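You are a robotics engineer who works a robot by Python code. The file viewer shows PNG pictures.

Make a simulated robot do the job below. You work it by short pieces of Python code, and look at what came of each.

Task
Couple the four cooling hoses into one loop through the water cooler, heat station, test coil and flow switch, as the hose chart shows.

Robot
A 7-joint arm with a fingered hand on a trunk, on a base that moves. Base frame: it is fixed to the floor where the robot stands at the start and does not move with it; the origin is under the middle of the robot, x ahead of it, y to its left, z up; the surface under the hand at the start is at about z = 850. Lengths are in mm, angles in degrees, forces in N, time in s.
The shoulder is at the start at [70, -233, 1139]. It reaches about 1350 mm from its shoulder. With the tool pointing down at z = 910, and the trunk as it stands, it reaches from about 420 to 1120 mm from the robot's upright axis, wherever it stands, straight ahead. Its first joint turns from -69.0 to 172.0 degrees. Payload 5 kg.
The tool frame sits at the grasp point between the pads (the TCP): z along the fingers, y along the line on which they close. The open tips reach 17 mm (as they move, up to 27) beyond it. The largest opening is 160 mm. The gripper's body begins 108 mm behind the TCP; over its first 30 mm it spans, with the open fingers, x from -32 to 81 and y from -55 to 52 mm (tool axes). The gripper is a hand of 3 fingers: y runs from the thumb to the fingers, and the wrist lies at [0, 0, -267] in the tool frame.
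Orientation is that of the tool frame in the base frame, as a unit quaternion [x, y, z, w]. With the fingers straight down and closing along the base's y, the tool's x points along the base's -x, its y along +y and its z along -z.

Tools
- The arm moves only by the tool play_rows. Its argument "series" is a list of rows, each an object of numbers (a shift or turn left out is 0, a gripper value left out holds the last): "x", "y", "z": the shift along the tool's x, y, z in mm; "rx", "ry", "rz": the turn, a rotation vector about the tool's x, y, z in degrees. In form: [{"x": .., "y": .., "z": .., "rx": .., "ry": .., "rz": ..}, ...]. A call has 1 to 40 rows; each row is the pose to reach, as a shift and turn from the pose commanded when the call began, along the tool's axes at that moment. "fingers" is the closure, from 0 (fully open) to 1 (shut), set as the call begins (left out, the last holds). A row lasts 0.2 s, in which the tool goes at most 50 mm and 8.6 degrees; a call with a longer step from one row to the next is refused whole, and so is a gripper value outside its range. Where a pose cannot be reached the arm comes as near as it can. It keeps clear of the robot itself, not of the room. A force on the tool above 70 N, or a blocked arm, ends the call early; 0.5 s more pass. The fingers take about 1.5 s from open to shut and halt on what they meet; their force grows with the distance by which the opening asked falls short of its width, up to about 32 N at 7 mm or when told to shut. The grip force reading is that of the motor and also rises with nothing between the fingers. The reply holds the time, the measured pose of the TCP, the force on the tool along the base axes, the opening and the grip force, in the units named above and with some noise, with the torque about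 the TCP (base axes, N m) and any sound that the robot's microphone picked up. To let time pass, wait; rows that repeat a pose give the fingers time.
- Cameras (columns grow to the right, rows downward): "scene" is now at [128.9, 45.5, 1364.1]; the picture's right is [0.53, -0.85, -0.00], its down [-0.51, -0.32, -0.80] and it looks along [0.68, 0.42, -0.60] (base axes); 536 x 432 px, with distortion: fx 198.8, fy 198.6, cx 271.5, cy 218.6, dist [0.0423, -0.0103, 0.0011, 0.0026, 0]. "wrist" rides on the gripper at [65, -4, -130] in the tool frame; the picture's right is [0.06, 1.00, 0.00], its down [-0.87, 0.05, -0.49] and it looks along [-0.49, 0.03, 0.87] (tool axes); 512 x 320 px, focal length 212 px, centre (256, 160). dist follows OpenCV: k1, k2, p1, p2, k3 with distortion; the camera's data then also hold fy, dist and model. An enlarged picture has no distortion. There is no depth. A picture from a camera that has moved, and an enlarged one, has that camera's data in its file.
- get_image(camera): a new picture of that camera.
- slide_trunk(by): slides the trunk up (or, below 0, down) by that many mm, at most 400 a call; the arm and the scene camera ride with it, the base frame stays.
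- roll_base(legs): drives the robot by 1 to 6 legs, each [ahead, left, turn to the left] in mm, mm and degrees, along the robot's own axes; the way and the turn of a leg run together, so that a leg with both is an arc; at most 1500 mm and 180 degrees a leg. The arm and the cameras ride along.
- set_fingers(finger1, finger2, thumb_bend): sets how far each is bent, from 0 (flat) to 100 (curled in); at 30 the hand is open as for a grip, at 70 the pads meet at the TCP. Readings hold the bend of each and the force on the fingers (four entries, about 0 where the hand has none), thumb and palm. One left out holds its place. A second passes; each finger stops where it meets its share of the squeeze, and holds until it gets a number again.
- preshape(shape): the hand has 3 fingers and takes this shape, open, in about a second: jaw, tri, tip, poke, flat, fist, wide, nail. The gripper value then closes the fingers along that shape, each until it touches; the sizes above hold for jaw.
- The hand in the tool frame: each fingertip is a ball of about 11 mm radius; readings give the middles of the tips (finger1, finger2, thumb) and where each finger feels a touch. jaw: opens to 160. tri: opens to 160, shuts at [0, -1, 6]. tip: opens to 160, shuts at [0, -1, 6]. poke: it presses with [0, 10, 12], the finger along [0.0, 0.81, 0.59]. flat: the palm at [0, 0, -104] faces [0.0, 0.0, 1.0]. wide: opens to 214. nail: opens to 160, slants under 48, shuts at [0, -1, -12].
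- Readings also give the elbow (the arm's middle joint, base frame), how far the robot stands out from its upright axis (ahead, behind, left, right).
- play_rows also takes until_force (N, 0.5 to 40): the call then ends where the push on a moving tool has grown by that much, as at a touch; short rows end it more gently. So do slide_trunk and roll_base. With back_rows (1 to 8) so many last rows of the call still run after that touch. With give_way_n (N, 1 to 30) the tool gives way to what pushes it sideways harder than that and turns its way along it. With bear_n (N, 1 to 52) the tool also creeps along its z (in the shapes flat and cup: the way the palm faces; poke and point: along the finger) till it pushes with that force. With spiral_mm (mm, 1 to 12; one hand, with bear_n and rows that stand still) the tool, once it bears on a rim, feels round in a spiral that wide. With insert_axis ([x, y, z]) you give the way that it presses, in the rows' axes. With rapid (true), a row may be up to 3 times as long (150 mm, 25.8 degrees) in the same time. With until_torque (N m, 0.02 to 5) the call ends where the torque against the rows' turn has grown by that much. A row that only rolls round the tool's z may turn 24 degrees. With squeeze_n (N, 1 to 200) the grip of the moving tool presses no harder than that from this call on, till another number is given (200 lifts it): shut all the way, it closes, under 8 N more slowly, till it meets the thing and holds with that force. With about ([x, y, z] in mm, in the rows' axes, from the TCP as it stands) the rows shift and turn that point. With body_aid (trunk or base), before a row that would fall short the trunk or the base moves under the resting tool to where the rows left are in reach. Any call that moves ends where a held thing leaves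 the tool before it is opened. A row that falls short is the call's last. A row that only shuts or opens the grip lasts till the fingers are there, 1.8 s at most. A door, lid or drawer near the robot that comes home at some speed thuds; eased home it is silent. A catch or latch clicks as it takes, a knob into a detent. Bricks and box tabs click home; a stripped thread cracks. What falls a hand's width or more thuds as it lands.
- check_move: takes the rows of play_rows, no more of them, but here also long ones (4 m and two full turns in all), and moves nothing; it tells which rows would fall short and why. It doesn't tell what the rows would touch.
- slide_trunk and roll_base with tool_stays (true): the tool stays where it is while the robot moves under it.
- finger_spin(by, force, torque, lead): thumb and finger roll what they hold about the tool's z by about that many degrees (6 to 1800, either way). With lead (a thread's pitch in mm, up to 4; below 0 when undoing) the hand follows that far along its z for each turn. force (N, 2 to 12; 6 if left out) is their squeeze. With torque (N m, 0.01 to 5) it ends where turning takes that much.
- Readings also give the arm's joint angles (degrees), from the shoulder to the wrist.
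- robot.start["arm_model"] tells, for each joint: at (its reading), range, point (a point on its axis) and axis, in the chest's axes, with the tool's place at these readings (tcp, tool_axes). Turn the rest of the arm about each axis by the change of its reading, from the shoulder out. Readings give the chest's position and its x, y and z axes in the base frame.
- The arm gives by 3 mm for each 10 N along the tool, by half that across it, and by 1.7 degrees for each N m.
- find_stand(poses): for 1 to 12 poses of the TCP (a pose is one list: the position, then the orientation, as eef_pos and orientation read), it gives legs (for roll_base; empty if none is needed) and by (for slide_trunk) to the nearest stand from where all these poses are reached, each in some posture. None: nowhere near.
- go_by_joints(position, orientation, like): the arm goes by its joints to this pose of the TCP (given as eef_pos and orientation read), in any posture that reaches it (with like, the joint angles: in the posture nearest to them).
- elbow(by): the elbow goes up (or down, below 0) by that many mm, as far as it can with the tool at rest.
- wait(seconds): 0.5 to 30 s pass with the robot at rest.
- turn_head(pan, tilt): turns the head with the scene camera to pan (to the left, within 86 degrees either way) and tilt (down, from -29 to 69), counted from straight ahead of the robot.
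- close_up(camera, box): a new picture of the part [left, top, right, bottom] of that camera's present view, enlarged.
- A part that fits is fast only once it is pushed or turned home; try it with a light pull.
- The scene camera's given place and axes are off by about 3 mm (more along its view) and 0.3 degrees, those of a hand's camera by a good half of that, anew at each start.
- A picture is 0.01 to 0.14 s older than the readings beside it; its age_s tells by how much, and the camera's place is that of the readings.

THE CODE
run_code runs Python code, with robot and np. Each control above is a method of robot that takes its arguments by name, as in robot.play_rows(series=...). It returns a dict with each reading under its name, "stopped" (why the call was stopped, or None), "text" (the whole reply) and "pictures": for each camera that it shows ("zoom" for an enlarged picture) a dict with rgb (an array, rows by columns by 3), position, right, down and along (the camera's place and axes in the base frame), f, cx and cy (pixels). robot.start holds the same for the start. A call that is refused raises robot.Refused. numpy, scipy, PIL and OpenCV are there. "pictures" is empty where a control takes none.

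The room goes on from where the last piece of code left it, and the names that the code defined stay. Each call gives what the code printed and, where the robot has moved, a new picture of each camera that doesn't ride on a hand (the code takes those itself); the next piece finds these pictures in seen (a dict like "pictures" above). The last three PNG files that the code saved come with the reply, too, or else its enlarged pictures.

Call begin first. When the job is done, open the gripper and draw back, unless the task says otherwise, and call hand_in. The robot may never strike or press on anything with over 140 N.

Request:
begin()

```text
The code runs in /workdir/runs/start0.
clock: 0.0
eef_pos: [635.7, 280.1, 1291.9]
orientation: [0.0, 1.0, 0.0, -0.001]
ft_force: [0.0, 0.3, -0.4]
moment: [0.06, 0.01, -0.01]
gripper_width: 159.8
gripper_force: 0.0
shape: jaw
bend: [30.0, 30.0, 30.0]
finger forces: [0.0, 0.0, 0.0, 0.0, 0.1, 0.0]
fingertips: [[15.1, 89.9, 7.0], [-14.7, 89.8, 7.5], [-0.3, -91.9, 4.8]]
joint angles: [147.6, -11.9, -111.6, 69.5, -83.7, 64.0, 73.4]
elbow: [370.7, -84.1, 1589.8]
trunk travel left (down, up): [-529.0, 411.0]
robot x, y, heading: [-2.2, -0.7, 0.1]
stands out: [695.0, 280.0, 382.0, 315.0]
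chest position: [4.9, -0.2, 1139.0]
chest axes: [[1.0, 0.0, -0.0036], [0.0, 1.0, 0.0002], [0.0036, -0.0002, 1.0]]
head pan, tilt: [31.8, 37.0]
at 0 s; pictures: scene
```

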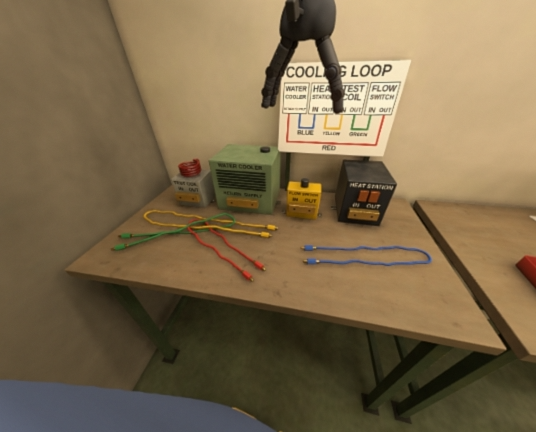

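```python
from PIL import Image
print(robot.start.keys())
print(robot.start["arm_model"])
def save(p,name):
    Image.fromarray(p['rgb']).save(name)
r=robot.close_up(camera="scene",box=[265,50,425,170]); save(r['pictures']['zoom'],'a.png')
print({k:v for k,v in r['pictures']['zoom'].items() if k!='rgb'}, r['pictures']['zoom']['rgb'].shape)
r=robot.close_up(camera="scene",box=[160,135,290,230]); save(r['pictures']['zoom'],'b.png')
r=robot.close_up(camera="scene",box=[275,145,405,240]); save(r['pictures']['zoom'],'c.png')
```

```text
dict_keys(['stopped', 'text', 'clock', 'eef_pos', 'orientation', 'ft_force', 'moment', 'gripper_width', 'gripper_force', 'shape', 'bend', 'finger forces', 'fingertips', 'joint angles', 'elbow', 'trunk travel left (down, up)', 'robot x, y, heading', 'stands out', 'chest position', 'chest axes', 'head pan, tilt', 'pictures', 'arm_model'])
{'at': [147.6, -11.91, -111.62, 69.54, -83.68, 63.95, 73.41], 'range': [[-66.0, 170.0], [-23.0, 147.0], [-147.0, 147.0], [2.0, 144.0], [-84.0, 84.0], [-115.0, 115.0], [-172.0, 172.0]], 'point': [[65.9, -145.0, 0.8], [65.9, -233.0, 0.8], [153.7, -198.2, 140.3], [366.6, -82.7, 452.3], [542.8, 304.7, 466.4], [624.2, 280.5, 425.6], [624.5, 280.5, 370.6]], 'axis': [[0.0, -1.0, 0.0002], [0.8462, -0.0001, -0.5328], [0.5214, 0.2065, 0.828], [-0.8272, 0.3605, 0.431], [0.4153, -0.1244, 0.9012], [0.2852, 0.9585, 0.0009], [0.0063, -0.0009, -1.0]], 'slides': [False, False, False, False, False, False, False], 'tcp': [625.8, 280.3, 158.8], 'tool_axes': [[-1.0, -0.0003, -0.0063], [-0.0003, 1.0, -0.0009], [0.0063, -0.0009, -1.0]]}
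{'position': array([ 128.9,   45.5, 1364.1]), 'right': array([ 0.5266, -0.8501, -0.0021]), 'down': array([-0.5144, -0.3167, -0.7969]), 'along': array([ 0.6768,  0.4207, -0.6041]), 'f': 682.8, 'cx': 22.9, 'cy': 582.2, 'age_s': 0.032} (434, 536, 3)
at 0 s; pictures: a.png, b.png, c.png
```

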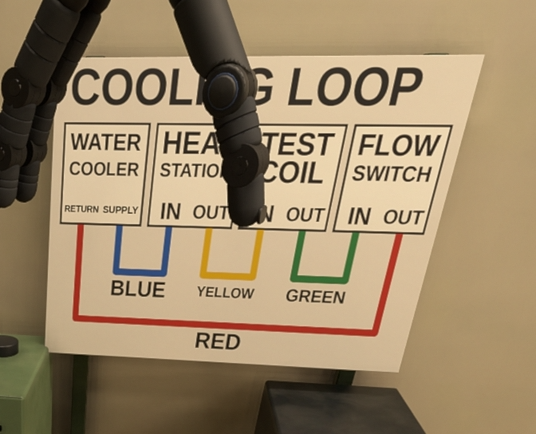

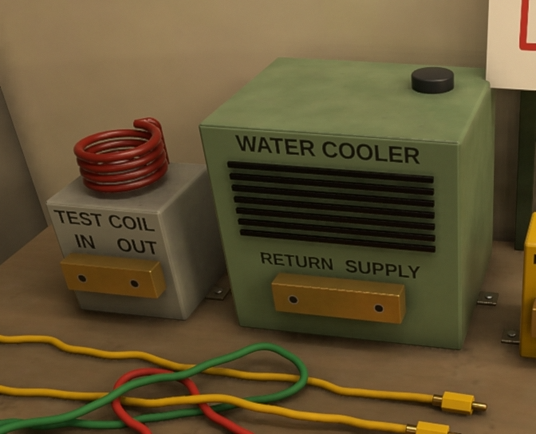

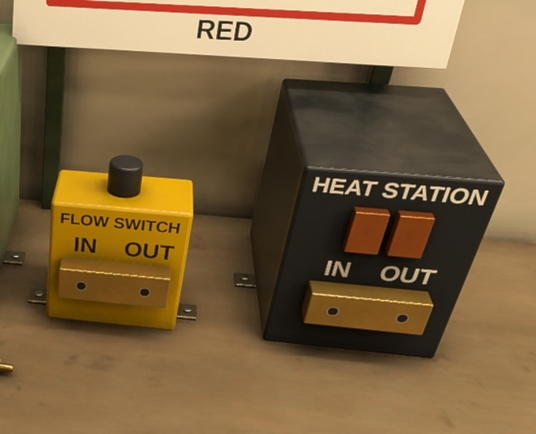

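```python
r=robot.close_up(camera="scene",box=[100,185,290,300]); save(r['pictures']['zoom'],'a.png')
r=robot.close_up(camera="scene",box=[290,215,450,300]); save(r['pictures']['zoom'],'b.png')
r=robot.get_image(camera="wrist"); save(r['pictures']['wrist'],'c.png')
print({k:v for k,v in r['pictures']['wrist'].items() if k!='rgb'})
print({k:v for k,v in robot.start['pictures']['scene'].items() if k!='rgb'})
print(r['text'])
```

```text
{'position': array([ 569.4,  274.9, 1424.1]), 'right': array([-6.390e-02,  9.979e-01,  1.000e-04]), 'down': array([0.87  , 0.0557, 0.4898]), 'along': array([ 0.4889,  0.0313, -0.8718]), 'f': 211.8, 'cx': 256.0, 'cy': 160.0, 'age_s': 0.03}
{'position': array([ 128.9,   45.5, 1364.1]), 'right': array([ 0.5266, -0.8501, -0.0021]), 'down': array([-0.5144, -0.3167, -0.7969]), 'along': array([ 0.6768,  0.4207, -0.6041]), 'f': 198.8, 'cx': 271.5, 'cy': 218.6, 'fy': 198.6, 'dist': array([ 0.0423, -0.0103,  0.0011,  0.0026,  0.    ]), 'model': 'radial', 'age_s': 0.032}
taken
at 0 s; pictures: a.png, b.png, c.png
```

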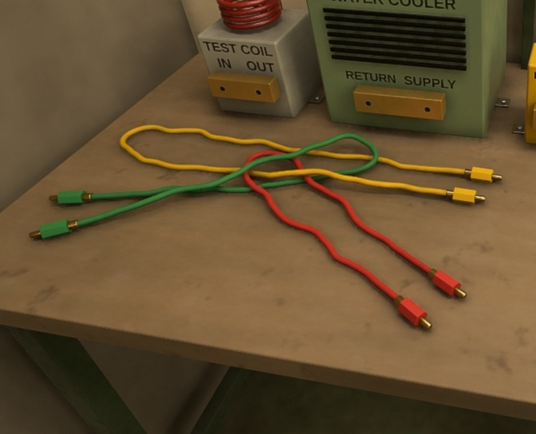

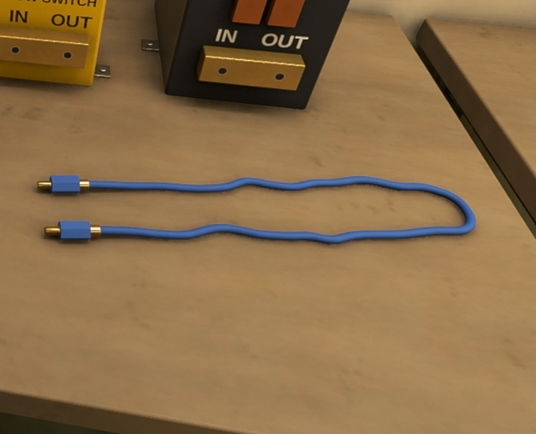

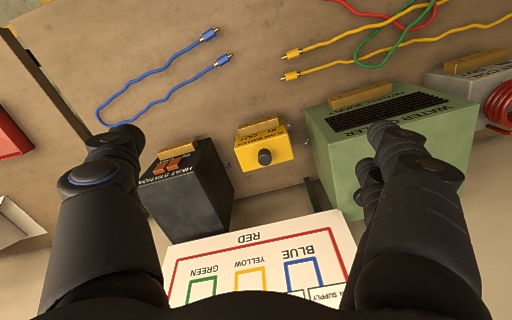

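```python
import cv2
from scipy.spatial.transform import Rotation as Rot
np.set_printoptions(precision=1,suppress=True,linewidth=160)
def ray(p,u,v):
    if p.get('dist') is not None:
        K=np.array([[p['f'],0,p['cx']],[0,p.get('fy',p['f']),p['cy']],[0,0,1]])
        x,y=cv2.undistortPoints(np.array([[[u,v]]],float),K,np.array(p['dist']))[0,0]
    else:
        x,y=(u-p['cx'])/p['f'],(v-p['cy'])/p['f']
    d=p['right']*x+p['down']*y+p['along']
    return np.array(p['position'],float),d/np.linalg.norm(d)
def onz(p,u,v,z):
    o,d=ray(p,u,v); return o+d*(z-o[2])/d[2]
def onplane(p,u,v,P0,n):
    o,d=ray(p,u,v); return o+d*np.dot(np.array(P0)-o,n)/np.dot(d,n)
def tri(obs):
    A=np.zeros((3,3));b=np.zeros(3);rs=[]
    for p,u,v in obs:
        o,d=ray(p,u,v);M=np.eye(3)-np.outer(d,d);A+=M;b+=M@o;rs.append((o,M))
    X=np.linalg.solve(A,b)
    return X,[round(float(np.linalg.norm(M@(X-o))),1) for o,M in rs]
def proj(p,X):
    d=np.array(X,float)-p['position']
    x,y,z=d@p['right'],d@p['down'],d@p['along']
    if p.get('dist') is not None:
        K=np.array([[p['f'],0,p['cx']],[0,p.get('fy',p['f']),p['cy']],[0,0,1]])
        return cv2.projectPoints(np.array([[x,y,z]]),np.zeros(3),np.zeros(3),K,np.array(p['dist']))[0][0,0]
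    return np.array([p['cx']+p['f']*x/z,p['cy']+p['f']*y/z])
def zoom(cam,box,name=None):
    p=robot.close_up(camera=cam,box=[int(round(b)) for b in box])['pictures']['zoom']
    if name: save(p,name)
    return p
S0=robot.start['pictures']['scene']; W0=r['pictures']['wrist']
print(tri([(S0,310,248),(W0,222,60)]),tri([(S0,311,262),(W0,209,34)]))
print(tri([(S0,272,227.5),(W0,291,76)]),tri([(S0,265,235),(W0,293,54)]))
print(tri([(S0,305,183),(W0,264,158)]))
for n,(u,v) in dict(tl=(65,270),tr=(506,352),br=(412,203),bl=(172,186),g1=(125,236),g2=(119,248),r1=(260,266),r2=(247,275),bend=(430,258),yb=(145,215)).items(): print(n,onz(S0,u,v,850))
```

```text
(array([615.5, 193.6, 862.5]), [2.5, 2.5]) (array([562.7, 165.7, 859.2]), [0.9, 0.9])
(array([640.6, 364.3, 863.4]), [2.5, 2.5]) (array([591.2, 363.3, 861.8]), [1.2, 1.2])
(array([ 799.6,  307.6, 1002.5]), [0.3, 0.3])
tl [138.6 816.4 850. ]
tr [ 561.4 -292.8  850. ]
br [1150.1  -88.7  850. ]
bl [ 671.1 1018.4  850. ]
g1 [320.6 820.5 850. ]
g2 [275.4 773.7 850. ]
r1 [468.3 301.1 850. ]
r2 [418.2 315.6 850. ]
bend [ 796.5 -156.8  850. ]
yb [438.8 886.3 850. ]
at 0 s; pictures: none, as the robot has not moved
```

```python
for i,(pan,tilt) in enumerate([(80,50),(20,69),(-50,50)]):
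    r=robot.turn_head(pan=pan,tilt=tilt)
    p=robot.get_image(camera='scene')['pictures']['scene']; save(p,'abc'[i]+'.png')
    globals()['H%d'%i]=p
    print(p['position'],p['along'])
r=robot.turn_head(pan=25,tilt=37)
print(r['text'])
```

```text
[  68.3   75.5 1345.6] [ 0.1  0.6 -0.8]
[ 107.2   18.9 1323.5] [ 0.3  0.1 -0.9]
[ 104.4  -59.2 1345.4] [ 0.4 -0.5 -0.8]
clock: 6.9
eef_pos: [635.8, 280.2, 1291.9]
orientation: [0.0, 1.0, 0.0, -0.001]
ft_force: [-0.2, 0.4, -0.5]
moment: [-0.01, -0.01, 0.01]
gripper_width: 159.8
gripper_force: 0.1
shape: jaw
bend: [30.0, 30.0, 30.0]
finger forces: [0.1, 0.0, 0.0, 0.0, 0.1, 0.0]
fingertips: [[15.1, 89.9, 7.0], [-14.7, 89.8, 7.5], [-0.3, -91.9, 4.8]]
joint angles: [147.6, -12.0, -111.7, 69.5, -83.7, 64.0, 73.3]
elbow: [370.7, -84.1, 1589.8]
trunk travel left (down, up): [-529.0, 411.0]
robot x, y, heading: [-2.2, -0.7, 0.1]
stands out: [695.0, 280.0, 382.0, 315.0]
chest position: [4.9, -0.2, 1139.0]
chest axes: [[1.0, 0.0, -0.0036], [0.0, 1.0, 0.0002], [0.0036, -0.0002, 1.0]]
head pan, tilt: [25.0, 37.0]
at 7 s; pictures: scene, a.png, b.png, c.png
```

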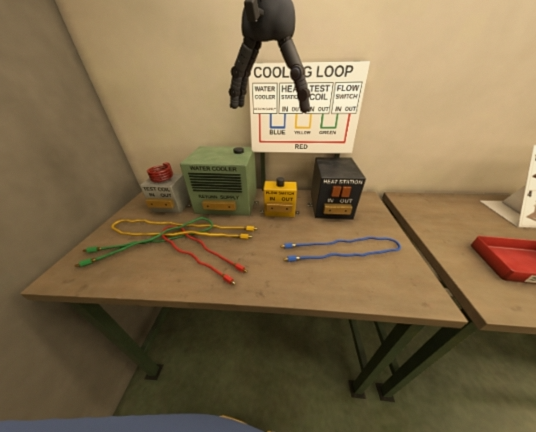

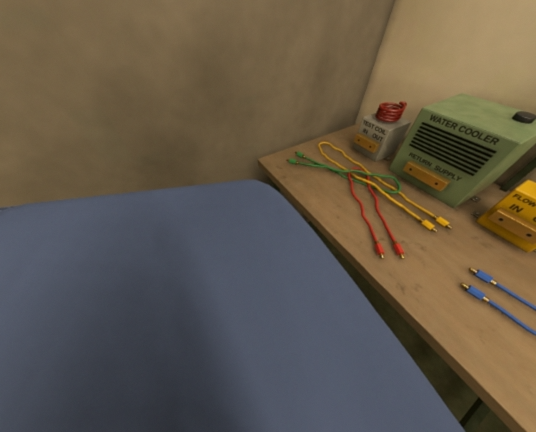

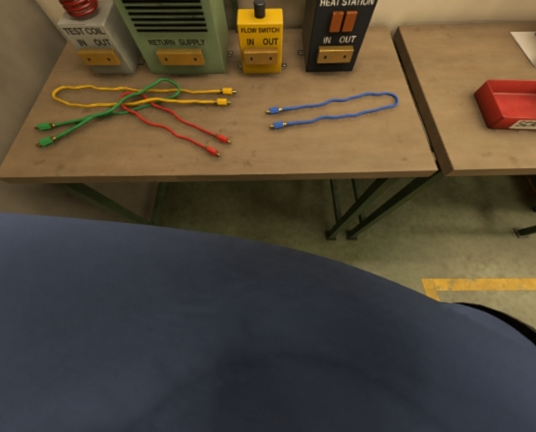

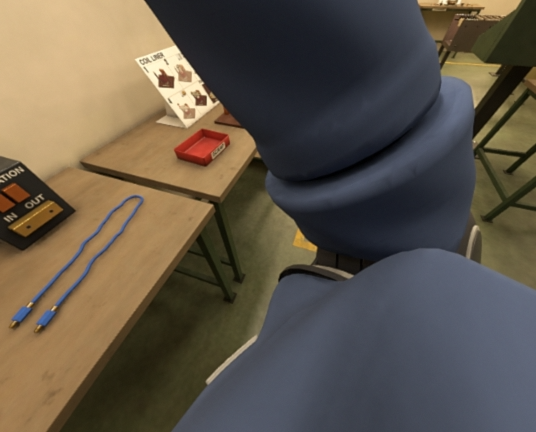

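```python
TH=np.radians(21.0)
A_=np.array([np.cos(TH),np.sin(TH),0]);L_=np.array([-np.sin(TH),np.cos(TH),0]);Z_=np.array([0,0,1.])
RT=np.column_stack([A_,L_,Z_])
def T(X): return RT.T@np.array(X,float)   # base -> table
def B(x): return RT@np.array(x,float)     # table -> base
S1=seen['scene']
for uv in [(135,390),(178,300)]: print('wall',T(onz(S0,*uv,0)))
for uv in [(113,414),(160,309)]: print('wall',T(onz(S1,*uv,0)))
for uv in [(22,294),(466,325),(378,192)]: print('tab',T(onz(S1,*uv,850)))
for uv in [(0,177),(437,171),(393,25)]: print('tab',T(onz(H1,*uv,850)))
for n,uv in dict(coilL=(93,74),coilR=(131,74),coolL=(151,74),coolR=(224,73),flL=(244,73),flR=(282,73),hL=(307,71),hR=(351,70),g1=(44,127),g2=(46,142),y1=(228,91),y2=(223,102),r1=(222,138),r2=(213,151),b1=(274,110),b2=(278,125)).items(): print(n,T(onz(H1,*uv,853)))
```

```text
wall [311.7 763.7   0. ]
wall [808.4 825.2   0. ]
wall [309.9 778.    0. ]
wall [830.3 824.1   0. ]
tab [420.6 708.  850. ]
tab [ 416.4 -469.6  850. ]
tab [1075.2 -492.3  850. ]
tab [420.9 704.8 850. ]
tab [ 420.3 -474.4  850. ]
tab [1079.2 -499.8  850. ]
coilL [822.1 574.3 853. ]
coilR [822.6 447.9 853. ]
coolL [823.  380.9 853. ]
coolR [827.6 133.1 853. ]
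flL [826.8  64.2 853. ]
flR [824.1 -66.6 853. ]
hL [ 831.4 -153.   853. ]
hR [ 830.5 -303.4  853. ]
g1 [590.9 650.1 853. ]
g2 [534.8 623.5 853. ]
y1 [741.6 114.3 853. ]
y2 [692.7 127.6 853. ]
r1 [547.2 120.8 853. ]
r2 [500.1 143.5 853. ]
b1 [655.9 -36.2 853. ]
b2 [594.5 -47.3 853. ]
at 7 s; pictures: none, as the robot has not moved
```

```python
r=robot.roll_base(legs=[[0,0,20.9],[-80,220,0]])
print(r['text'])
r=robot.turn_head(pan=0,tilt=38)
```

```text
clock: 10.2
eef_pos: [337.5, 663.2, 1293.9]
orientation: [-0.183, 0.983, -0.001, -0.001]
ft_force: [0.1, 0.3, -0.2]
moment: [0.0, -0.01, 0.0]
gripper_width: 159.9
gripper_force: 0.1
shape: jaw
bend: [30.0, 30.0, 30.0]
finger forces: [0.0, 0.0, 0.0, 0.0, 0.0, 0.1]
fingertips: [[15.3, 89.7, 6.2], [-14.6, 90.2, 6.4], [-0.3, -91.9, 4.8]]
joint angles: [147.6, -12.0, -111.7, 69.5, -83.7, 64.0, 73.3]
elbow: [222.3, 229.1, 1591.4]
trunk travel left (down, up): [-529.0, 411.0]
robot x, y, heading: [-156.0, 171.1, 21.1]
stands out: [694.0, 280.0, 383.0, 315.0]
chest position: [-149.6, 175.1, 1138.5]
chest axes: [[0.9331, 0.3597, -0.0034], [-0.3597, 0.9331, -0.0003], [0.0031, 0.0015, 1.0]]
head pan, tilt: [25.0, 37.0]
at 12 s; pictures: scene
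```

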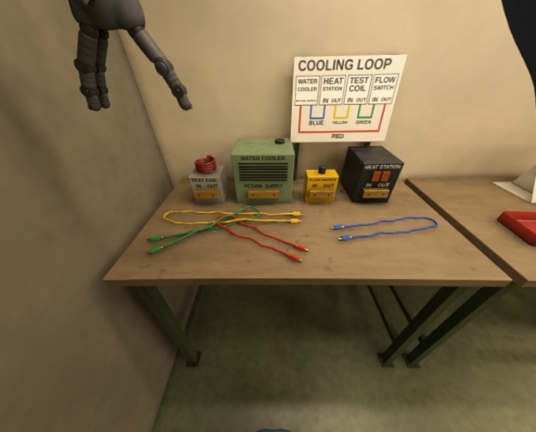

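```python
zoom('scene',[280,45,415,150],'a.png')
ST={}
def upd(r):
    if 'eef_pos' in r: ST['r']=r
    return r
upd(r)
def pose():
    r=ST['r']; return np.array(r['eef_pos'],float),Rot.from_quat(r['orientation']).as_matrix()
def ori(yaw,tilt,roll=0):
    # base-frame rotation; yaw (table frame) = way the plug points; fingers lean that way by tilt
    y=np.radians(yaw);t=np.radians(tilt)
    d=np.cos(y)*A_+np.sin(y)*L_
    z=np.sin(t)*d-np.cos(t)*Z_; x=-np.cos(t)*d-np.sin(t)*Z_
    R=np.column_stack([x,np.cross(z,x),z])
    return Rot.from_rotvec(d*np.radians(roll)).as_matrix()@R
def mkrows(wps,step=40,astep=7.5,start=None):
    P0,R0=start if start is not None else pose()
    rows=[];Pa,Ra=P0,R0
    for P,R in wps:
        P=np.array(P,float); R=Ra if R is None else R
        rv=Rot.from_matrix(R@Ra.T).as_rotvec()
        n=max(1,int(np.ceil(np.linalg.norm(P-Pa)/step)),int(np.ceil(np.degrees(np.linalg.norm(rv))/astep)))
        for i in range(1,n+1):
            s=i/n;Pi=Pa+(P-Pa)*s;Ri=Rot.from_rotvec(rv*s).as_matrix()@Ra
            d=R0.T@(Pi-P0);w=np.degrees(Rot.from_matrix(R0.T@Ri).as_rotvec())
            rows.append(dict(x=float(d[0]),y=float(d[1]),z=float(d[2]),rx=float(w[0]),ry=float(w[1]),rz=float(w[2])))
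        Pa,Ra=P,R
    return rows
def brief(r):
    P=T(r['eef_pos']);R=Rot.from_quat(r['orientation']).as_matrix()
    y=T(R[:,1]);z=T(R[:,2])
    yaw=np.degrees(np.arctan2(-y[0],y[1])); d=np.array([np.cos(np.radians(yaw)),np.sin(np.radians(yaw)),0])
    print('t',r['clock'],'P',P,'yaw %.1f tilt %.1f roll %.1f'%(yaw,np.degrees(np.arctan2(z@d,-z[2])),np.degrees(np.arcsin(y[2]))),'F',T(r['ft_force']),'w',r['gripper_width'],'gf',r['gripper_force'],'J',np.array(r['joint angles']),'STOP' if r['stopped'] else '',r['stopped'] or '')
    for line in r['text'].split('\n'):
        if any(k in line.lower() for k in ['sound','click','thud','short','heard','touch','left the','slid']) : print('   >',line)
def chk(wps,**k):
    rows=mkrows(wps,**k)
    c=robot.check_move(series=rows[:40]); print(len(rows),c['text']); return c
def go(wps,step=40,astep=7.5,hold=0,quiet=False,**k):
    rows=mkrows(wps,step,astep); rows+= [rows[-1]]*hold
    assert len(rows)<=40,len(rows)
    r=upd(robot.play_rows(series=rows,**k))
    if not quiet: brief(r)
    return r
def wimg(name=None):
    p=robot.get_image(camera='wrist')['pictures']['wrist']
    if name: save(p,name)
    return p
brief(ST['r'])
chk([(B([620,480,1100]),ori(0,15)),(B([660,500,1000]),ori(0,25))])
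```

```text
t 11.5 P [ 554.8  497.2 1291.3] yaw 0.1 tilt -0.2 roll 0.0 F [0.5 0.7 0.5] w 159.9 gf 0.0 J [ 147.6  -12.  -111.7   69.5  -83.7   64.    73.3]  
9 every row is in reach
fingertips at the last pose, as now bent (base frame): [[393.0, 784.0, 991.0], [418.0, 793.0, 1003.0], [470.0, 618.0, 998.0]]
at 12 s; pictures: scene, a.png
```

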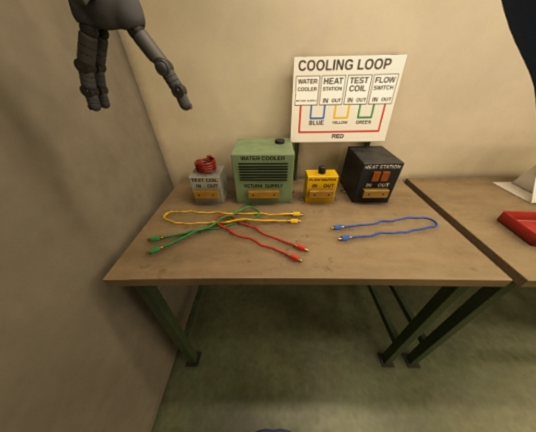

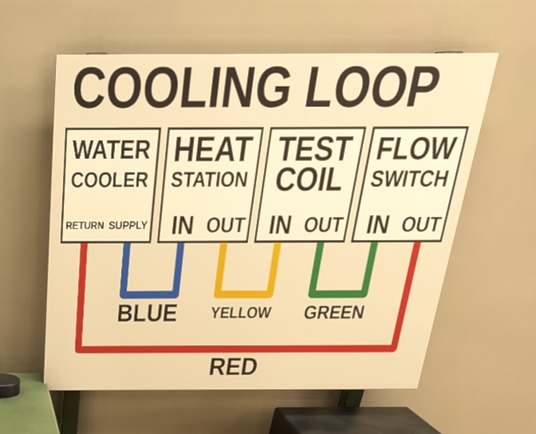

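```python
r=go([(B([620,480,1100]),ori(0,15)),(B([700,510,980]),ori(0,25))],hold=2)
Wc1=wimg('a.png'); print(T(Wc1['position']),T(Wc1['along']), T(r['elbow']))
```

```text
t 14.8 P [699.5 510.1 982. ] yaw -0.1 tilt 25.0 roll 0.1 F [ 0.1  0.1 -0.2] w 159.9 gf 0.1 J [ 129.1  -11.3 -117.3   88.9  -60.3   14.   100.9]  
[ 586.1  504.6 1073.2] [ 0.8  0.  -0.6] [ 422.   126.3 1469.2]
at 15 s; pictures: scene, a.png
```

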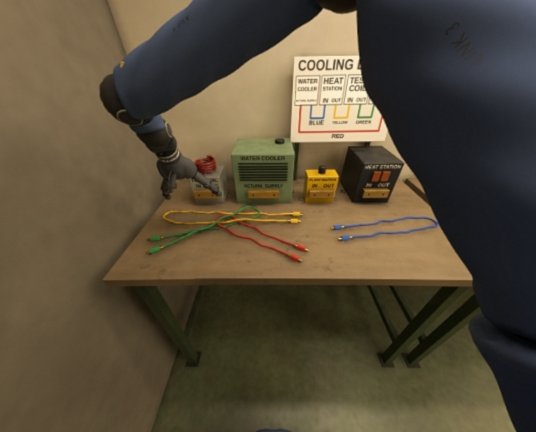

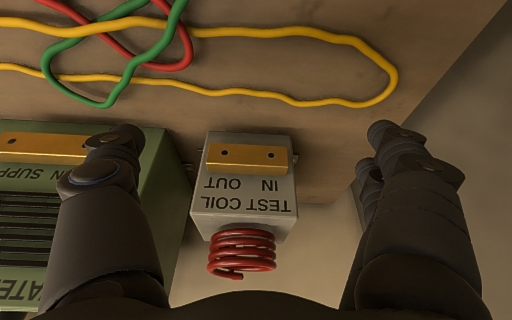

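```python
Zc1=zoom('wrist',[200,125,300,188],'a.png'); print(Zc1['rgb'].shape,Zc1['f'])
r=go([(B([700,400,960]),ori(0,35))],hold=2)
Wc2=wimg('b.png')
```

```text
(320, 512, 3) 1075.7
t 16.0 P [700.4 399.9 964.1] yaw 0.1 tilt 35.1 roll -0.2 F [-0.4  0.3 -1.2] w 159.9 gf 0.1 J [ 130.9   -3.2 -121.   105.6  -58.4   -2.6  106.5]
at 16 s; pictures: scene, a.png, b.png
```

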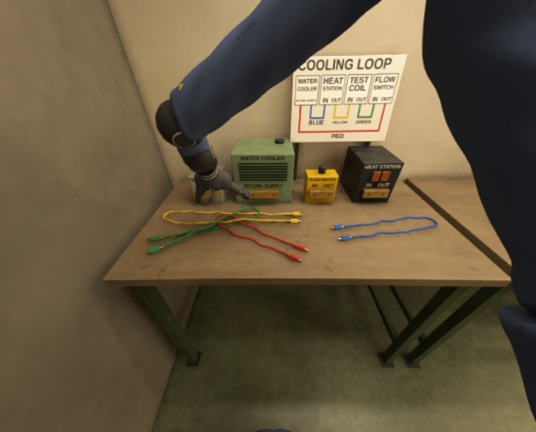

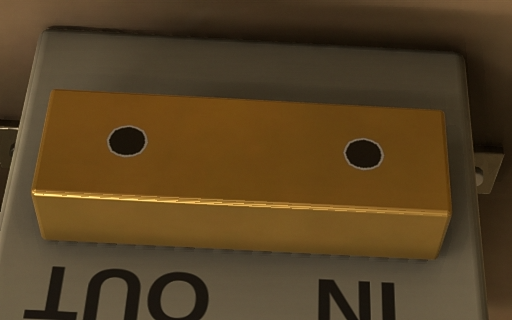

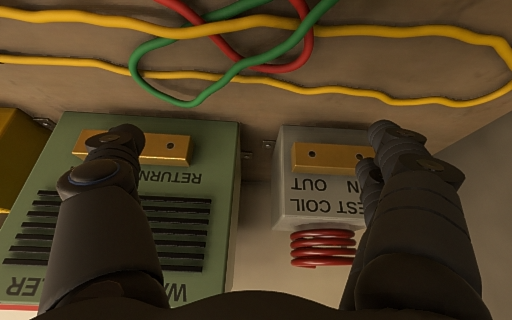

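```python
from scipy import ndimage as ndi
def finddisc(p,uv,rad_px,search):
    img=p['rgb'].astype(float); g=img[...,0]
    H,W=g.shape
    u,v=uv
    x0,x1,y0,y1=int(max(0,u-search)),int(min(W,u+search)),int(max(0,v-search)),int(min(H,v+search))
    if x1-x0<10 or y1-y0<10: return None
    sub=ndi.gaussian_filter(img[y0:y1,x0:x1],(0.8,0.8,0))
    brass=(sub[...,0]-sub[...,2])>0.55*sub[...,0]
    brass&=(sub[...,0]>60)&(sub[...,0]>1.15*sub[...,1])
    holes=ndi.binary_fill_holes(brass)&~brass
    lab,n=ndi.label(holes);best=None
    for i in range(1,n+1):
        m=lab==i;a=m.sum()
        if a<0.35*np.pi*rad_px**2 or a>2.2*np.pi*rad_px**2: continue
        ys,xs=np.nonzero(m);c=np.array([xs.mean()+x0,ys.mean()+y0])
        ev=np.linalg.eigvalsh(np.cov(xs,ys))
        if ev[1]/ev[0]>4: continue
        d=np.linalg.norm(c-uv)
        if best is None or d<best[0]: best=(d,c,2*np.sqrt(ev))
    return best
def seeport(X,half=43,name=None,searchmm=18):
    w=wimg(); uv=proj(w,B(X))
    if not(20<uv[0]<492 and 20<uv[1]<300): return None
    hh=half*320/512
    z=zoom('wrist',[uv[0]-half,uv[1]-hh,uv[0]+half,uv[1]+hh],name)
    dist=np.dot(B(X)-z['position'],z['along'])
    b=finddisc(z,proj(z,B(X)),4.5*z['f']/dist,searchmm*z['f']/dist)
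    if b is None: return None
    return (z,b[1][0]+0.0,b[1][1]+0.0,b[2]*dist/z['f'])
for uvz,uv2 in [((127,141),(312,154)),((363.5,153.5),(359.5,157))]:
    X,e=tri([(Zc1,*uvz),(Wc2,*uv2)]);print(T(X),e)
print(finddisc(Zc1,np.array([127,141]),18,60))
```

```text
[802.7 472.4 910.5] [0.1, 0.1]
[801.5 531.8 911.4] [0.1, 0.1]
(np.float64(0.19138880236029707), array([126.9, 140.9]), array([16.2, 20.6]))
at 16 s; pictures: none, as the robot has not moved
```

```python
PORT=dict(coil_in=[802,532,911],coil_out=[802,472,911])
Sx=seen['scene']
w=Wc2
print('ret',T(onplane(w,171,146,B([803,0,0]),A_)))
for n,uv in dict(ret=(254,194.5),sup=(270,194.5),fin=(314,193),fout=(328,193),hin=(370,193),hout=(383,193)).items(): print(n,T(onplane(Sx,*uv,B([805,0,0]),A_)))
for n,uv in dict(ret=(168,58),sup=(193,58),fin=(253,57),fout=(273,57),hin=(326,56),hout=(344,56)).items(): print(n,T(onplane(H1,*uv,B([805,0,0]),A_)))
r=go([(B([700,255,975]),ori(0,35))],hold=2)
W=wimg('a.png')
r=go([(B([700,0,975]),ori(0,35))],hold=2)
W2=wimg('b.png')
r=go([(B([700,-230,975]),ori(0,35))],hold=2)
W3=wimg('c.png')
```

```text
ret [803.  298.6 910.5]
ret [805.  292.4 911.7]
sup [805.  222.9 911.7]
fin [805.   33.6 918.7]
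fout [805.  -26.2 918.5]
hin [ 805.  -203.6  917.6]
hout [ 805.  -257.7  917.3]
ret [805.  291.6 912.1]
sup [805.  214.4 912.2]
fin [805.   27.5 913.9]
fout [805.  -34.8 913.1]
hin [ 805.  -199.8  912.6]
hout [ 805.  -255.9  911.2]
t 17.4 P [699.3 254.4 971.3] yaw 0.1 tilt 35.0 roll -0.1 F [-0.5  0.5  0. ] w 159.9 gf 0.0 J [ 133.7   10.3 -125.5  116.8  -56.    -6.8  101.5]  
t 19.4 P [700.1   1.1 977.1] yaw 0.2 tilt 34.9 roll 0.1 F [ 0.6  0.3 -0.6] w 159.9 gf 0.2 J [ 131.7   41.8 -124.9  124.8  -61.6  -12.7   78.1]  
t 22.1 P [ 698.7 -228.8  974.2] yaw -0.2 tilt 35.0 roll -0.0 F [-0.3 -0.3  0. ] w 159.9 gf 0.1 J [ 130.5   67.7 -121.7  119.8  -65.7  -11.4   49.3]
at 22 s; pictures: scene, a.png, b.png, c.png
```

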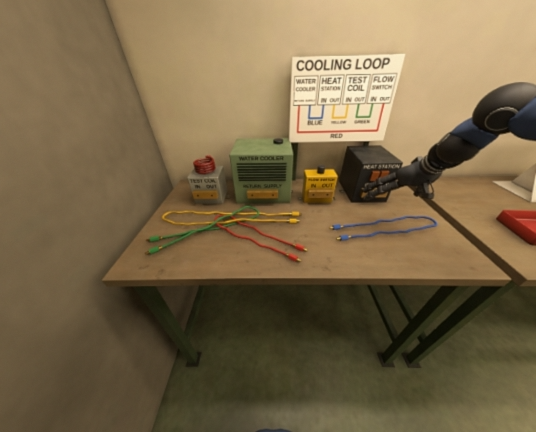

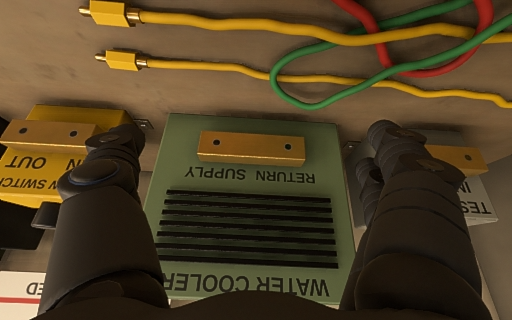

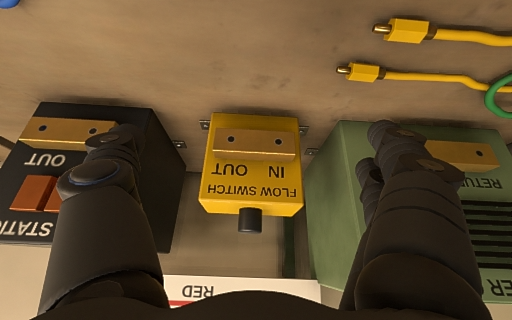

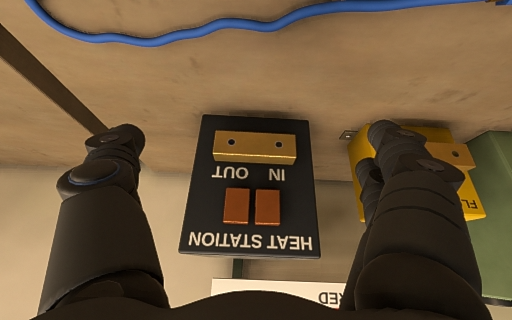

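```python
Pl=B([804,0,0])
for n,(w,u,v) in dict(ret=(W,287.5,147),sup=(W,217,142),fl_in=(W2,278,142),fl_out=(W2,231,139),h_in=(W3,278,144.5),h_out=(W3,231.5,142)).items():
    PORT[n]=T(onplane(w,u,v,Pl,A_)); print(n,PORT[n])
OBS={k:[] for k in PORT}
def scan(names):
    for n in names:
        o=seeport(PORT[n])
        if o is not None: OBS[n].append(o)
        print(n,None if o is None else (round(o[1]),round(o[2]),o[3]),end='; ')
    print()
groups=[(-232,['h_in','h_out']),(-3,['fl_in','fl_out']),(255,['ret','sup']),(502,['coil_in','coil_out'])]
for l0,names in groups:
    for a,dl,z,t,yw in [(735,-55,950,35,10),(730,0,985,20,0),(735,55,950,35,-10)]:
        r=go([(B([a,l0+dl,z]),ori(yw,t))],hold=3,quiet=True)
        scan(names)
    r=go([(B([700,l0+55,975]),ori(0,30))],quiet=True)
    for n in names:
        if len(OBS[n])>=2:
            X,e=tri([o[:3] for o in OBS[n]]);PORT[n]=T(X);print(n,T(X),e)
brief(r)
```

```text
ret [804.  296.6 909.9]
sup [804.  207.6 908.8]
fl_in [804.   30.9 907.9]
fl_out [804.  -29.  907.5]
h_in [ 804.  -197.9  907.8]
h_out [ 804.  -257.2  907.6]
h_in (264, 160, array([4.1, 5.4])); h_out (259, 161, array([4.4, 5.3])); 
h_in (261, 154, array([3.7, 5.3])); h_out (251, 155, array([3.7, 5.3])); 
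h_in (251, 168, array([4.5, 5.3])); h_out (247, 168, array([4.3, 5.4])); 
h_in [ 800.8 -198.1  909.9] [0.5, 0.4, 0.9]
h_out [ 801.1 -257.7  909.7] [0.5, 0.5, 1.0]
fl_in (270, 164, array([4.1, 5.3])); fl_out (268, 164, array([4.4, 5.2])); 
fl_in (263, 166, array([3.7, 5.3])); fl_out (261, 167, array([3.7, 5.3])); 
fl_in (252, 163, array([4.5, 5.2])); fl_out (250, 166, array([4.3, 5.3])); 
fl_in [800.9  31.2 910.6] [0.7, 1.3, 0.9]
fl_out [801.1 -28.2 910.6] [0.7, 1.2, 0.8]
ret (256, 161, array([4. , 5.2])); sup (257, 165, array([4.3, 5.1])); 
ret (261, 154, array([3.6, 5.2])); sup (256, 151, array([3.5, 5.5])); 
ret (251, 150, array([4.2, 5.3])); sup (245, 156, array([4. , 5.3])); 
ret [801.9 296.3 910.2] [1.1, 0.5, 1.2]
sup [800.9 207.2 910.6] [1.4, 0.7, 0.8]
coil_in (254, 158, array([4. , 5.2])); coil_out (259, 156, array([4.2, 5.1])); 
coil_in (252, 159, array([3.6, 5.1])); coil_out (254, 160, array([3.6, 5.1])); 
coil_in (254, 154, array([4.3, 5.1])); coil_out (259, 153, array([4.1, 5.2])); 
coil_in [802.1 531.5 910.1] [0.4, 0.5, 0.5]
coil_out [801.8 472.2 910.4] [0.4, 0.3, 0.5]
t 44.2 P [698.3 555.8 975.2] yaw -0.1 tilt 30.0 roll -0.4 F [ 0.2 -0.2  0.8] w 159.9 gf 0.1 J [ 121.9  -13.9 -108.8   84.1  -71.3    3.6   98.2]
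at 44 s; pictures: scene, 093_zoom.png, 096_zoom.png, 098_zoom.png
```

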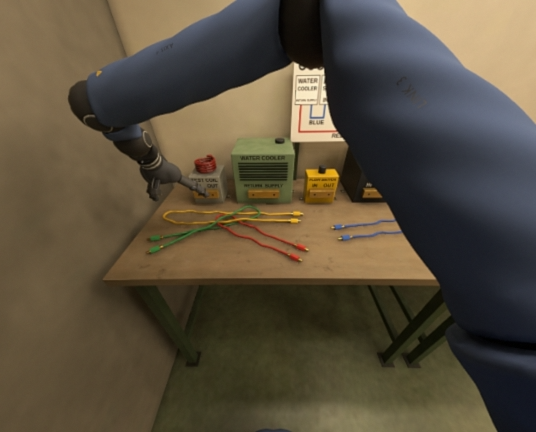

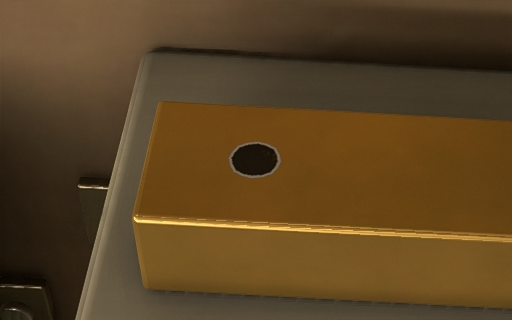

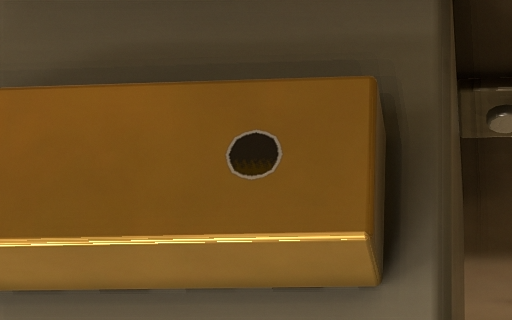

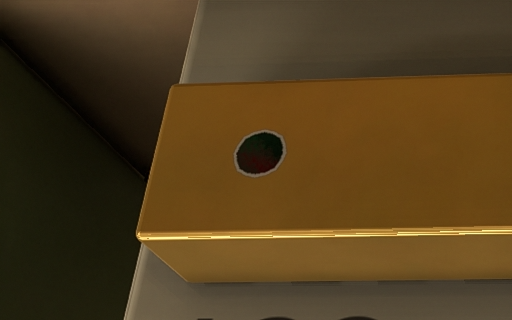

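```python
def save180(p,name): Image.fromarray(p['rgb'][::-1,::-1]).save(name)
r=go([(B([620,400,1060]),ori(0,-5))],hold=3)
Wt=wimg(); save180(Wt,'a.png')
uv=proj(Wt,B([700,380,853]));print(uv)
z=zoom('wrist',[uv[0]-90,uv[1]-56,uv[0]+90,uv[1]+56]); save180(z,'b.png')
```

```text
t 46.6 P [ 619.2  400.2 1057.8] yaw -0.1 tilt -5.0 roll 0.1 F [ 1.5 -0.7  1.1] w 159.9 gf 0.0 J [ 130.     0.4 -113.    88.2  -69.    45.4   87.2]  
[240.8 147.5]
at 47 s; pictures: scene, a.png, b.png
```

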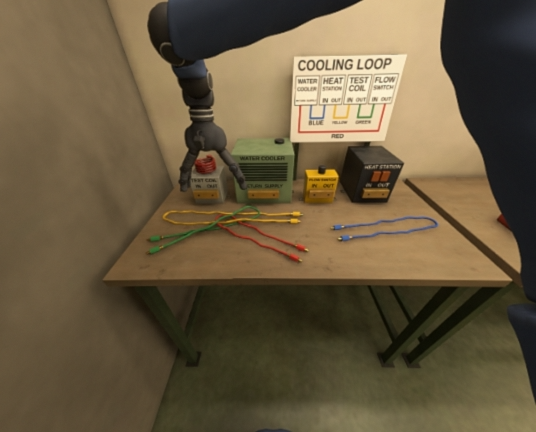

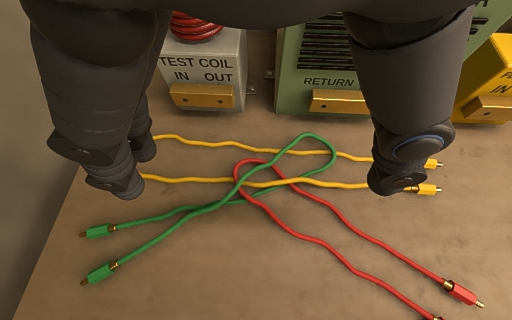

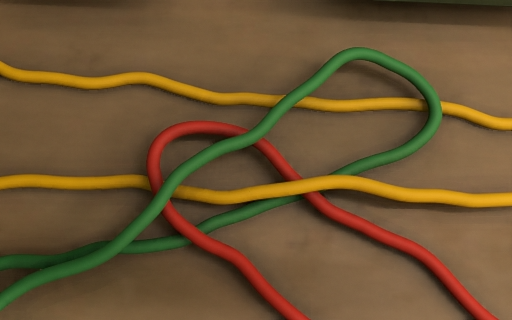

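```python
r=go([(B([620,100,1040]),ori(0,0)),(B([600,-40,960]),ori(0,0))],hold=3)
Wb=wimg(); save180(Wb,'a.png')
def zat(X,half=43,name=None,flip=True):
    w=wimg(); uv=proj(w,B(X)); hh=half*320/512
    u=np.clip(uv[0],half,512-half);v=np.clip(uv[1],hh,320-hh)
    z=zoom('wrist',[u-half,v-hh,u+half,v+hh])
    if name: (save180 if flip else save)(z,name)
    return z
Zb1=zat([656,-42,859],50,'b.png',False); Zb2=zat([594,-52,859],50,'c.png',False)
```

```text
t 50.7 P [601.4 -37.9 957.8] yaw 0.1 tilt -0.2 roll 0.0 F [-0.4  0.8  0.4] w 159.9 gf 0.1 J [ 134.6   40.  -129.4  116.5  -68.5   25.8   69.6]
at 51 s; pictures: scene, a.png, b.png, c.png
```

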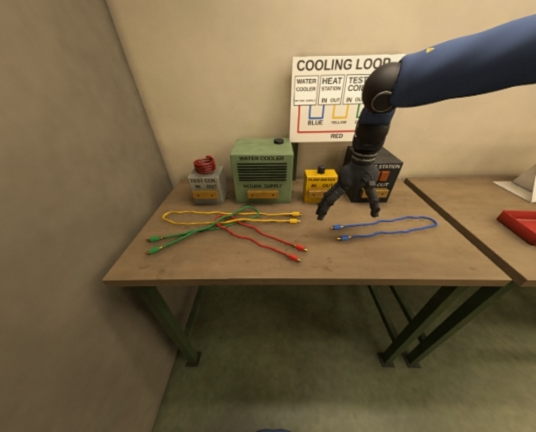

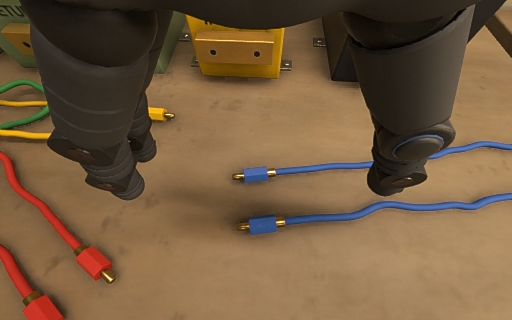

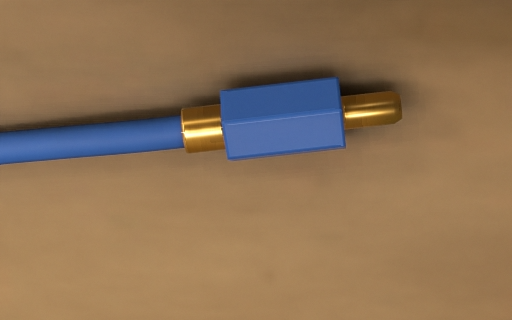

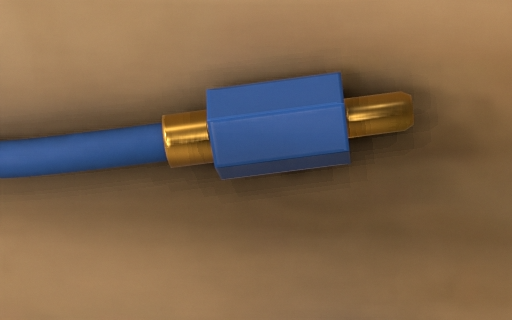

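```python
wp=[(B([620,20,940]),ori(-90,30))]
chk(wp)
r=go(wp,hold=3)
Wb=wimg(); save180(Wb,'a.png')
Zb1e=zat([656,-36,859],43,'b.png',False); Zb2e=zat([594,-47,859],43,'c.png',False)
```

```text
13 every row is in reach
fingertips at the last pose, as now bent (base frame): [[653.0, 281.0, 929.0], [662.0, 257.0, 944.0], [487.0, 204.0, 937.0]]
t 54.2 P [621.   19.9 941.4] yaw -90.1 tilt 29.9 roll 0.1 F [ 0.4  0.4 -0.7] w 159.9 gf 0.0 J [ 133.3   10.9 -136.3  110.5  -76.5   26.2  168.4]
at 54 s; pictures: scene, a.png, b.png, c.png
```

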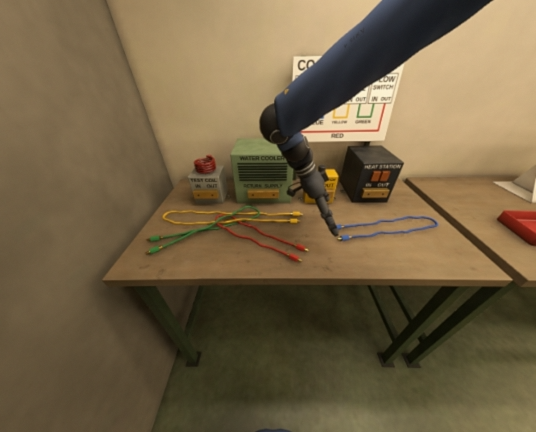

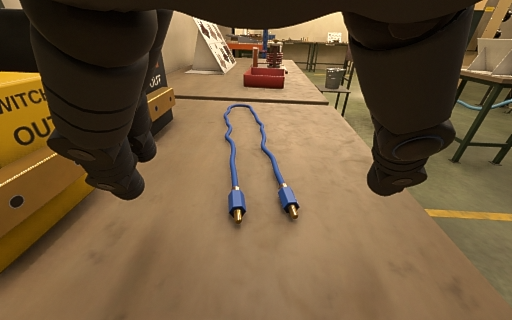

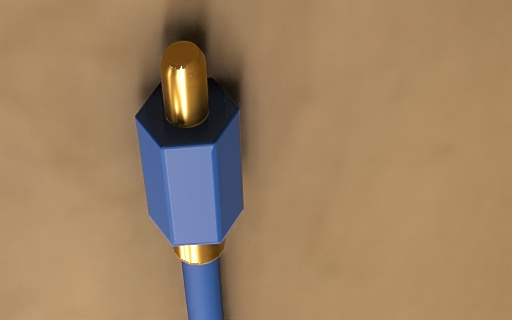

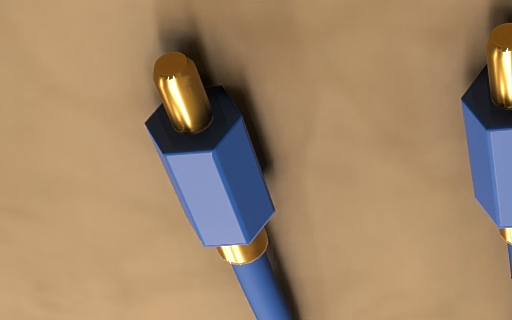

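```python
pts=[]
for a,b in [((342,109),(163,148)),((345,147),(216,144)),((223,119),(174,244)),((228,159),(222,242)),((338,77),(136,118)),((220,90),(149,213)),((401,107),(182,54))]:
    X,e=tri([(Zb1,*a),(Zb1e,*b)]);print(T(X),e)
for uv in [(136,118),(240,110),(163,148),(216,144)]: print(T(onplane(Zb1e,*uv,B([0,-24,0]),L_)))
for s in ['tip','nail','tri']:
    r=upd(robot.preshape(shape=s)); print(s,r['fingertips'],r['bend'],r['gripper_width'])
```

```text
[636.9 -24.  868.8] [0.2, 0.2]
[646.2 -22.4 868.7] [0.0, 0.0]
[641.7 -50.7 868.2] [0.6, 0.6]
[651.2 -49.1 868.6] [0.2, 0.2]
[632.3 -24.9 861.2] [0.1, 0.1]
[637.5 -51.8 860.3] [0.0, 0.0]
[638.8  -9.6 861. ] [0.1, 0.1]
[632.3 -24.  862.1]
[651.  -24.  858.6]
[637.  -24.  868.9]
[646.5 -24.  867.2]
tip [[15.3, 89.7, 6.2], [-14.6, 90.2, 6.4], [-0.3, -91.9, 4.8]] [30.0, 30.0, 30.0] 159.9
nail [[15.3, 89.7, 6.2], [-14.6, 90.2, 6.4], [-0.3, -91.9, 4.8]] [30.0, 30.0, 30.0] 159.9
tri [[15.3, 89.7, 6.2], [-14.6, 90.2, 6.4], [-0.3, -91.9, 4.8]] [30.0, 30.0, 30.0] 159.9
at 57 s; pictures: scene
```

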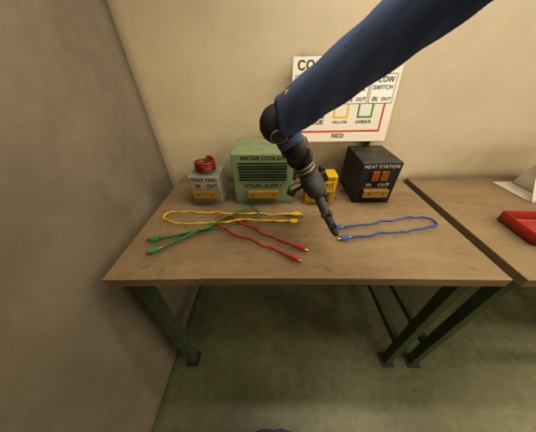

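```python
r=go([(B([620,0,980]),ori(0,20))],hold=1)
def fing(c,n=3,**k):
    r=upd(robot.play_rows(series=[{}]*n if False else [dict(x=0)]*n,fingers=c,**k)); return r
ims=[]
for s in ['jaw','tip','nail','tri']:
    r=upd(robot.preshape(shape=s))
    for c in [0.7,0.8,0.9,1.0]:
        r=fing(c,4,squeeze_n=10); print(s,c,r['fingertips'],r['bend'],r['gripper_width'],r['gripper_force'])
        if c==0.9: ims.append(wimg()['rgb'][::-1,::-1])
Image.fromarray(np.vstack([np.hstack(ims[:2]),np.hstack(ims[2:])])).save('a.png')
```

```text
t 60.2 P [618.5   0.6 980. ] yaw -0.2 tilt 20.1 roll -0.1 F [ 0.3 -0.   0.6] w 159.9 gf 0.0 J [ 136.5   41.2 -125.6  126.5  -64.8    5.5   80.5]  
jaw 0.7 [[14.6, 33.4, 5.7], [-15.2, 34.0, 5.5], [0.3, -36.5, 5.3]] [58.0, 58.0, 58.0] 47.5 0.1
jaw 0.8 [[14.6, 27.2, 5.5], [-14.5, 26.7, 6.3], [-0.6, -28.6, 5.8]] [62.0, 62.0, 62.0] 32.3 0.1
jaw 0.9 [[14.5, 17.4, 6.4], [-14.7, 19.9, 6.2], [0.4, -20.6, 5.1]] [66.0, 66.0, 65.0] 18.0 0.0
jaw 1.0 [[14.4, 4.8, 5.2], [-14.7, 5.0, 4.6], [0.0, -7.6, 2.2]] [72.0, 72.0, 70.0] 0.0 10.2
tip 0.7 [[15.8, 34.1, 7.0], [-15.0, 33.9, 5.7], [-0.8, -35.9, 5.5]] [58.0, 58.0, 58.0] 47.5 0.0
tip 0.8 [[15.2, 26.2, 7.0], [-14.9, 25.3, 5.1], [-0.2, -28.5, 5.5]] [62.0, 62.0, 62.0] 30.9 0.1
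tip 0.9 [[15.6, 18.4, 6.3], [-14.5, 18.5, 5.4], [-0.7, -20.3, 5.9]] [66.0, 66.0, 66.0] 15.8 0.1
tip 1.0 [[14.9, 6.0, 5.9], [-15.4, 6.8, 4.2], [0.1, -6.1, 3.6]] [72.0, 71.0, 70.0] 0.1 9.6
nail 0.7 [[15.3, 35.4, -12.1], [-15.2, 34.8, -11.3], [-0.2, -35.4, -12.9]] [62.0, 62.0, 45.0] 48.4 0.1
nail 0.8 [[15.4, 26.7, -12.2], [-15.5, 26.5, -12.0], [0.4, -28.0, -12.7]] [67.0, 67.0, 52.0] 32.4 0.1
nail 0.9 [[15.1, 18.9, -12.2], [-14.7, 18.0, -11.5], [-0.5, -19.7, -13.0]] [71.0, 71.0, 57.0] 15.4 0.1
nail 1.0 [[14.7, 4.4, -13.3], [-14.9, 4.8, -13.1], [-0.2, -8.4, -15.2]] [77.0, 77.0, 85.0] 0.0 10.0
tri 0.7 [[14.4, 34.4, 6.1], [-15.0, 33.9, 5.1], [0.3, -35.8, 5.2]] [59.0, 58.0, 58.0] 47.9 0.0
tri 0.8 [[14.7, 24.8, 6.8], [-14.5, 26.1, 5.7], [0.2, -27.2, 2.9]] [63.0, 62.0, 62.0] 32.1 0.2
tri 0.9 [[15.1, 19.3, 5.7], [-15.2, 17.9, 6.9], [0.2, -18.9, 5.6]] [66.0, 66.0, 66.0] 15.6 0.1
tri 1.0 [[15.4, 4.7, 4.8], [-15.3, 4.2, 5.5], [0.3, -7.5, 2.9]] [72.0, 72.0, 71.0] 0.1 10.4
at 95 s; pictures: scene, a.png
```

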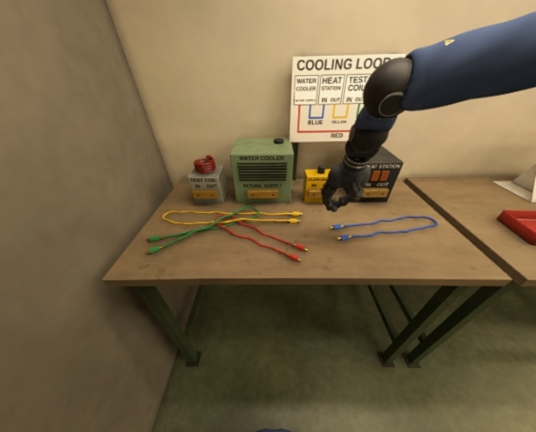

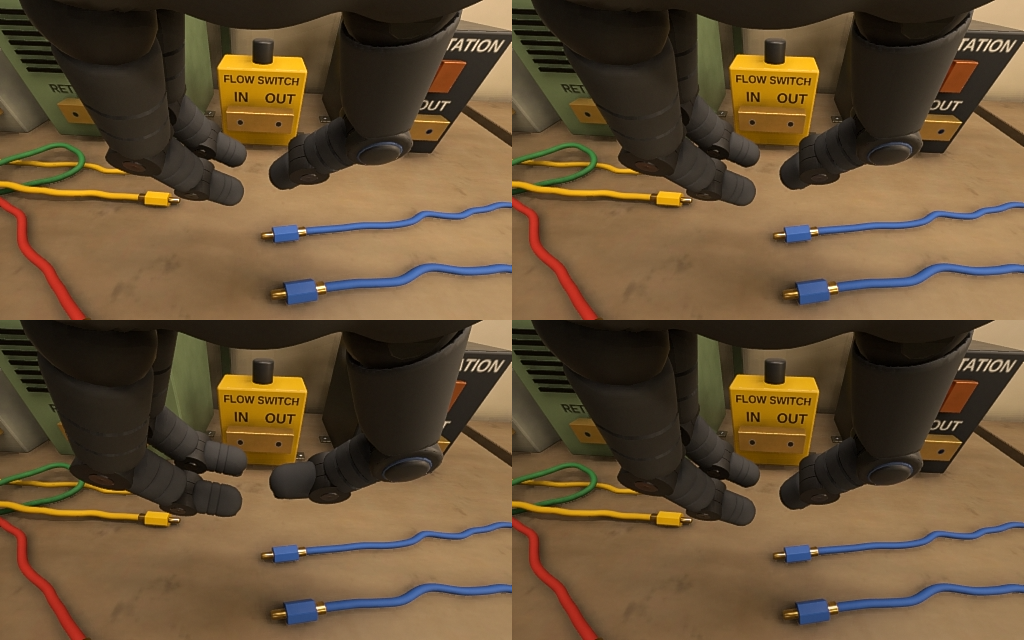

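```python
r=upd(robot.preshape(shape='jaw'))
r=go([(B([690,-150,985]),ori(-25,35))],hold=3)
Zh1=zat([805,-228,960],80,'a.png',False)
r=go([(B([690,-310,985]),ori(25,35))],hold=3)
Zh2=zat([805,-228,960],80,'b.png',False)
```

```text
t 98.2 P [ 691.  -153.8  985.1] yaw -24.9 tilt 35.0 roll 0.3 F [-0.3 -0.6  0.2] w 160.0 gf 0.0 J [ 137.5   46.4 -132.8  123.1  -71.   -12.3   93.7]  
t 100.4 P [ 690.9 -308.2  983.4] yaw 25.0 tilt 34.8 roll -0.1 F [0.  0.3 0.5] w 160.0 gf 0.2 J [ 132.5   77.9 -121.4  109.8  -62.1    6.7    9.3]
at 100 s; pictures: scene, a.png, b.png
```

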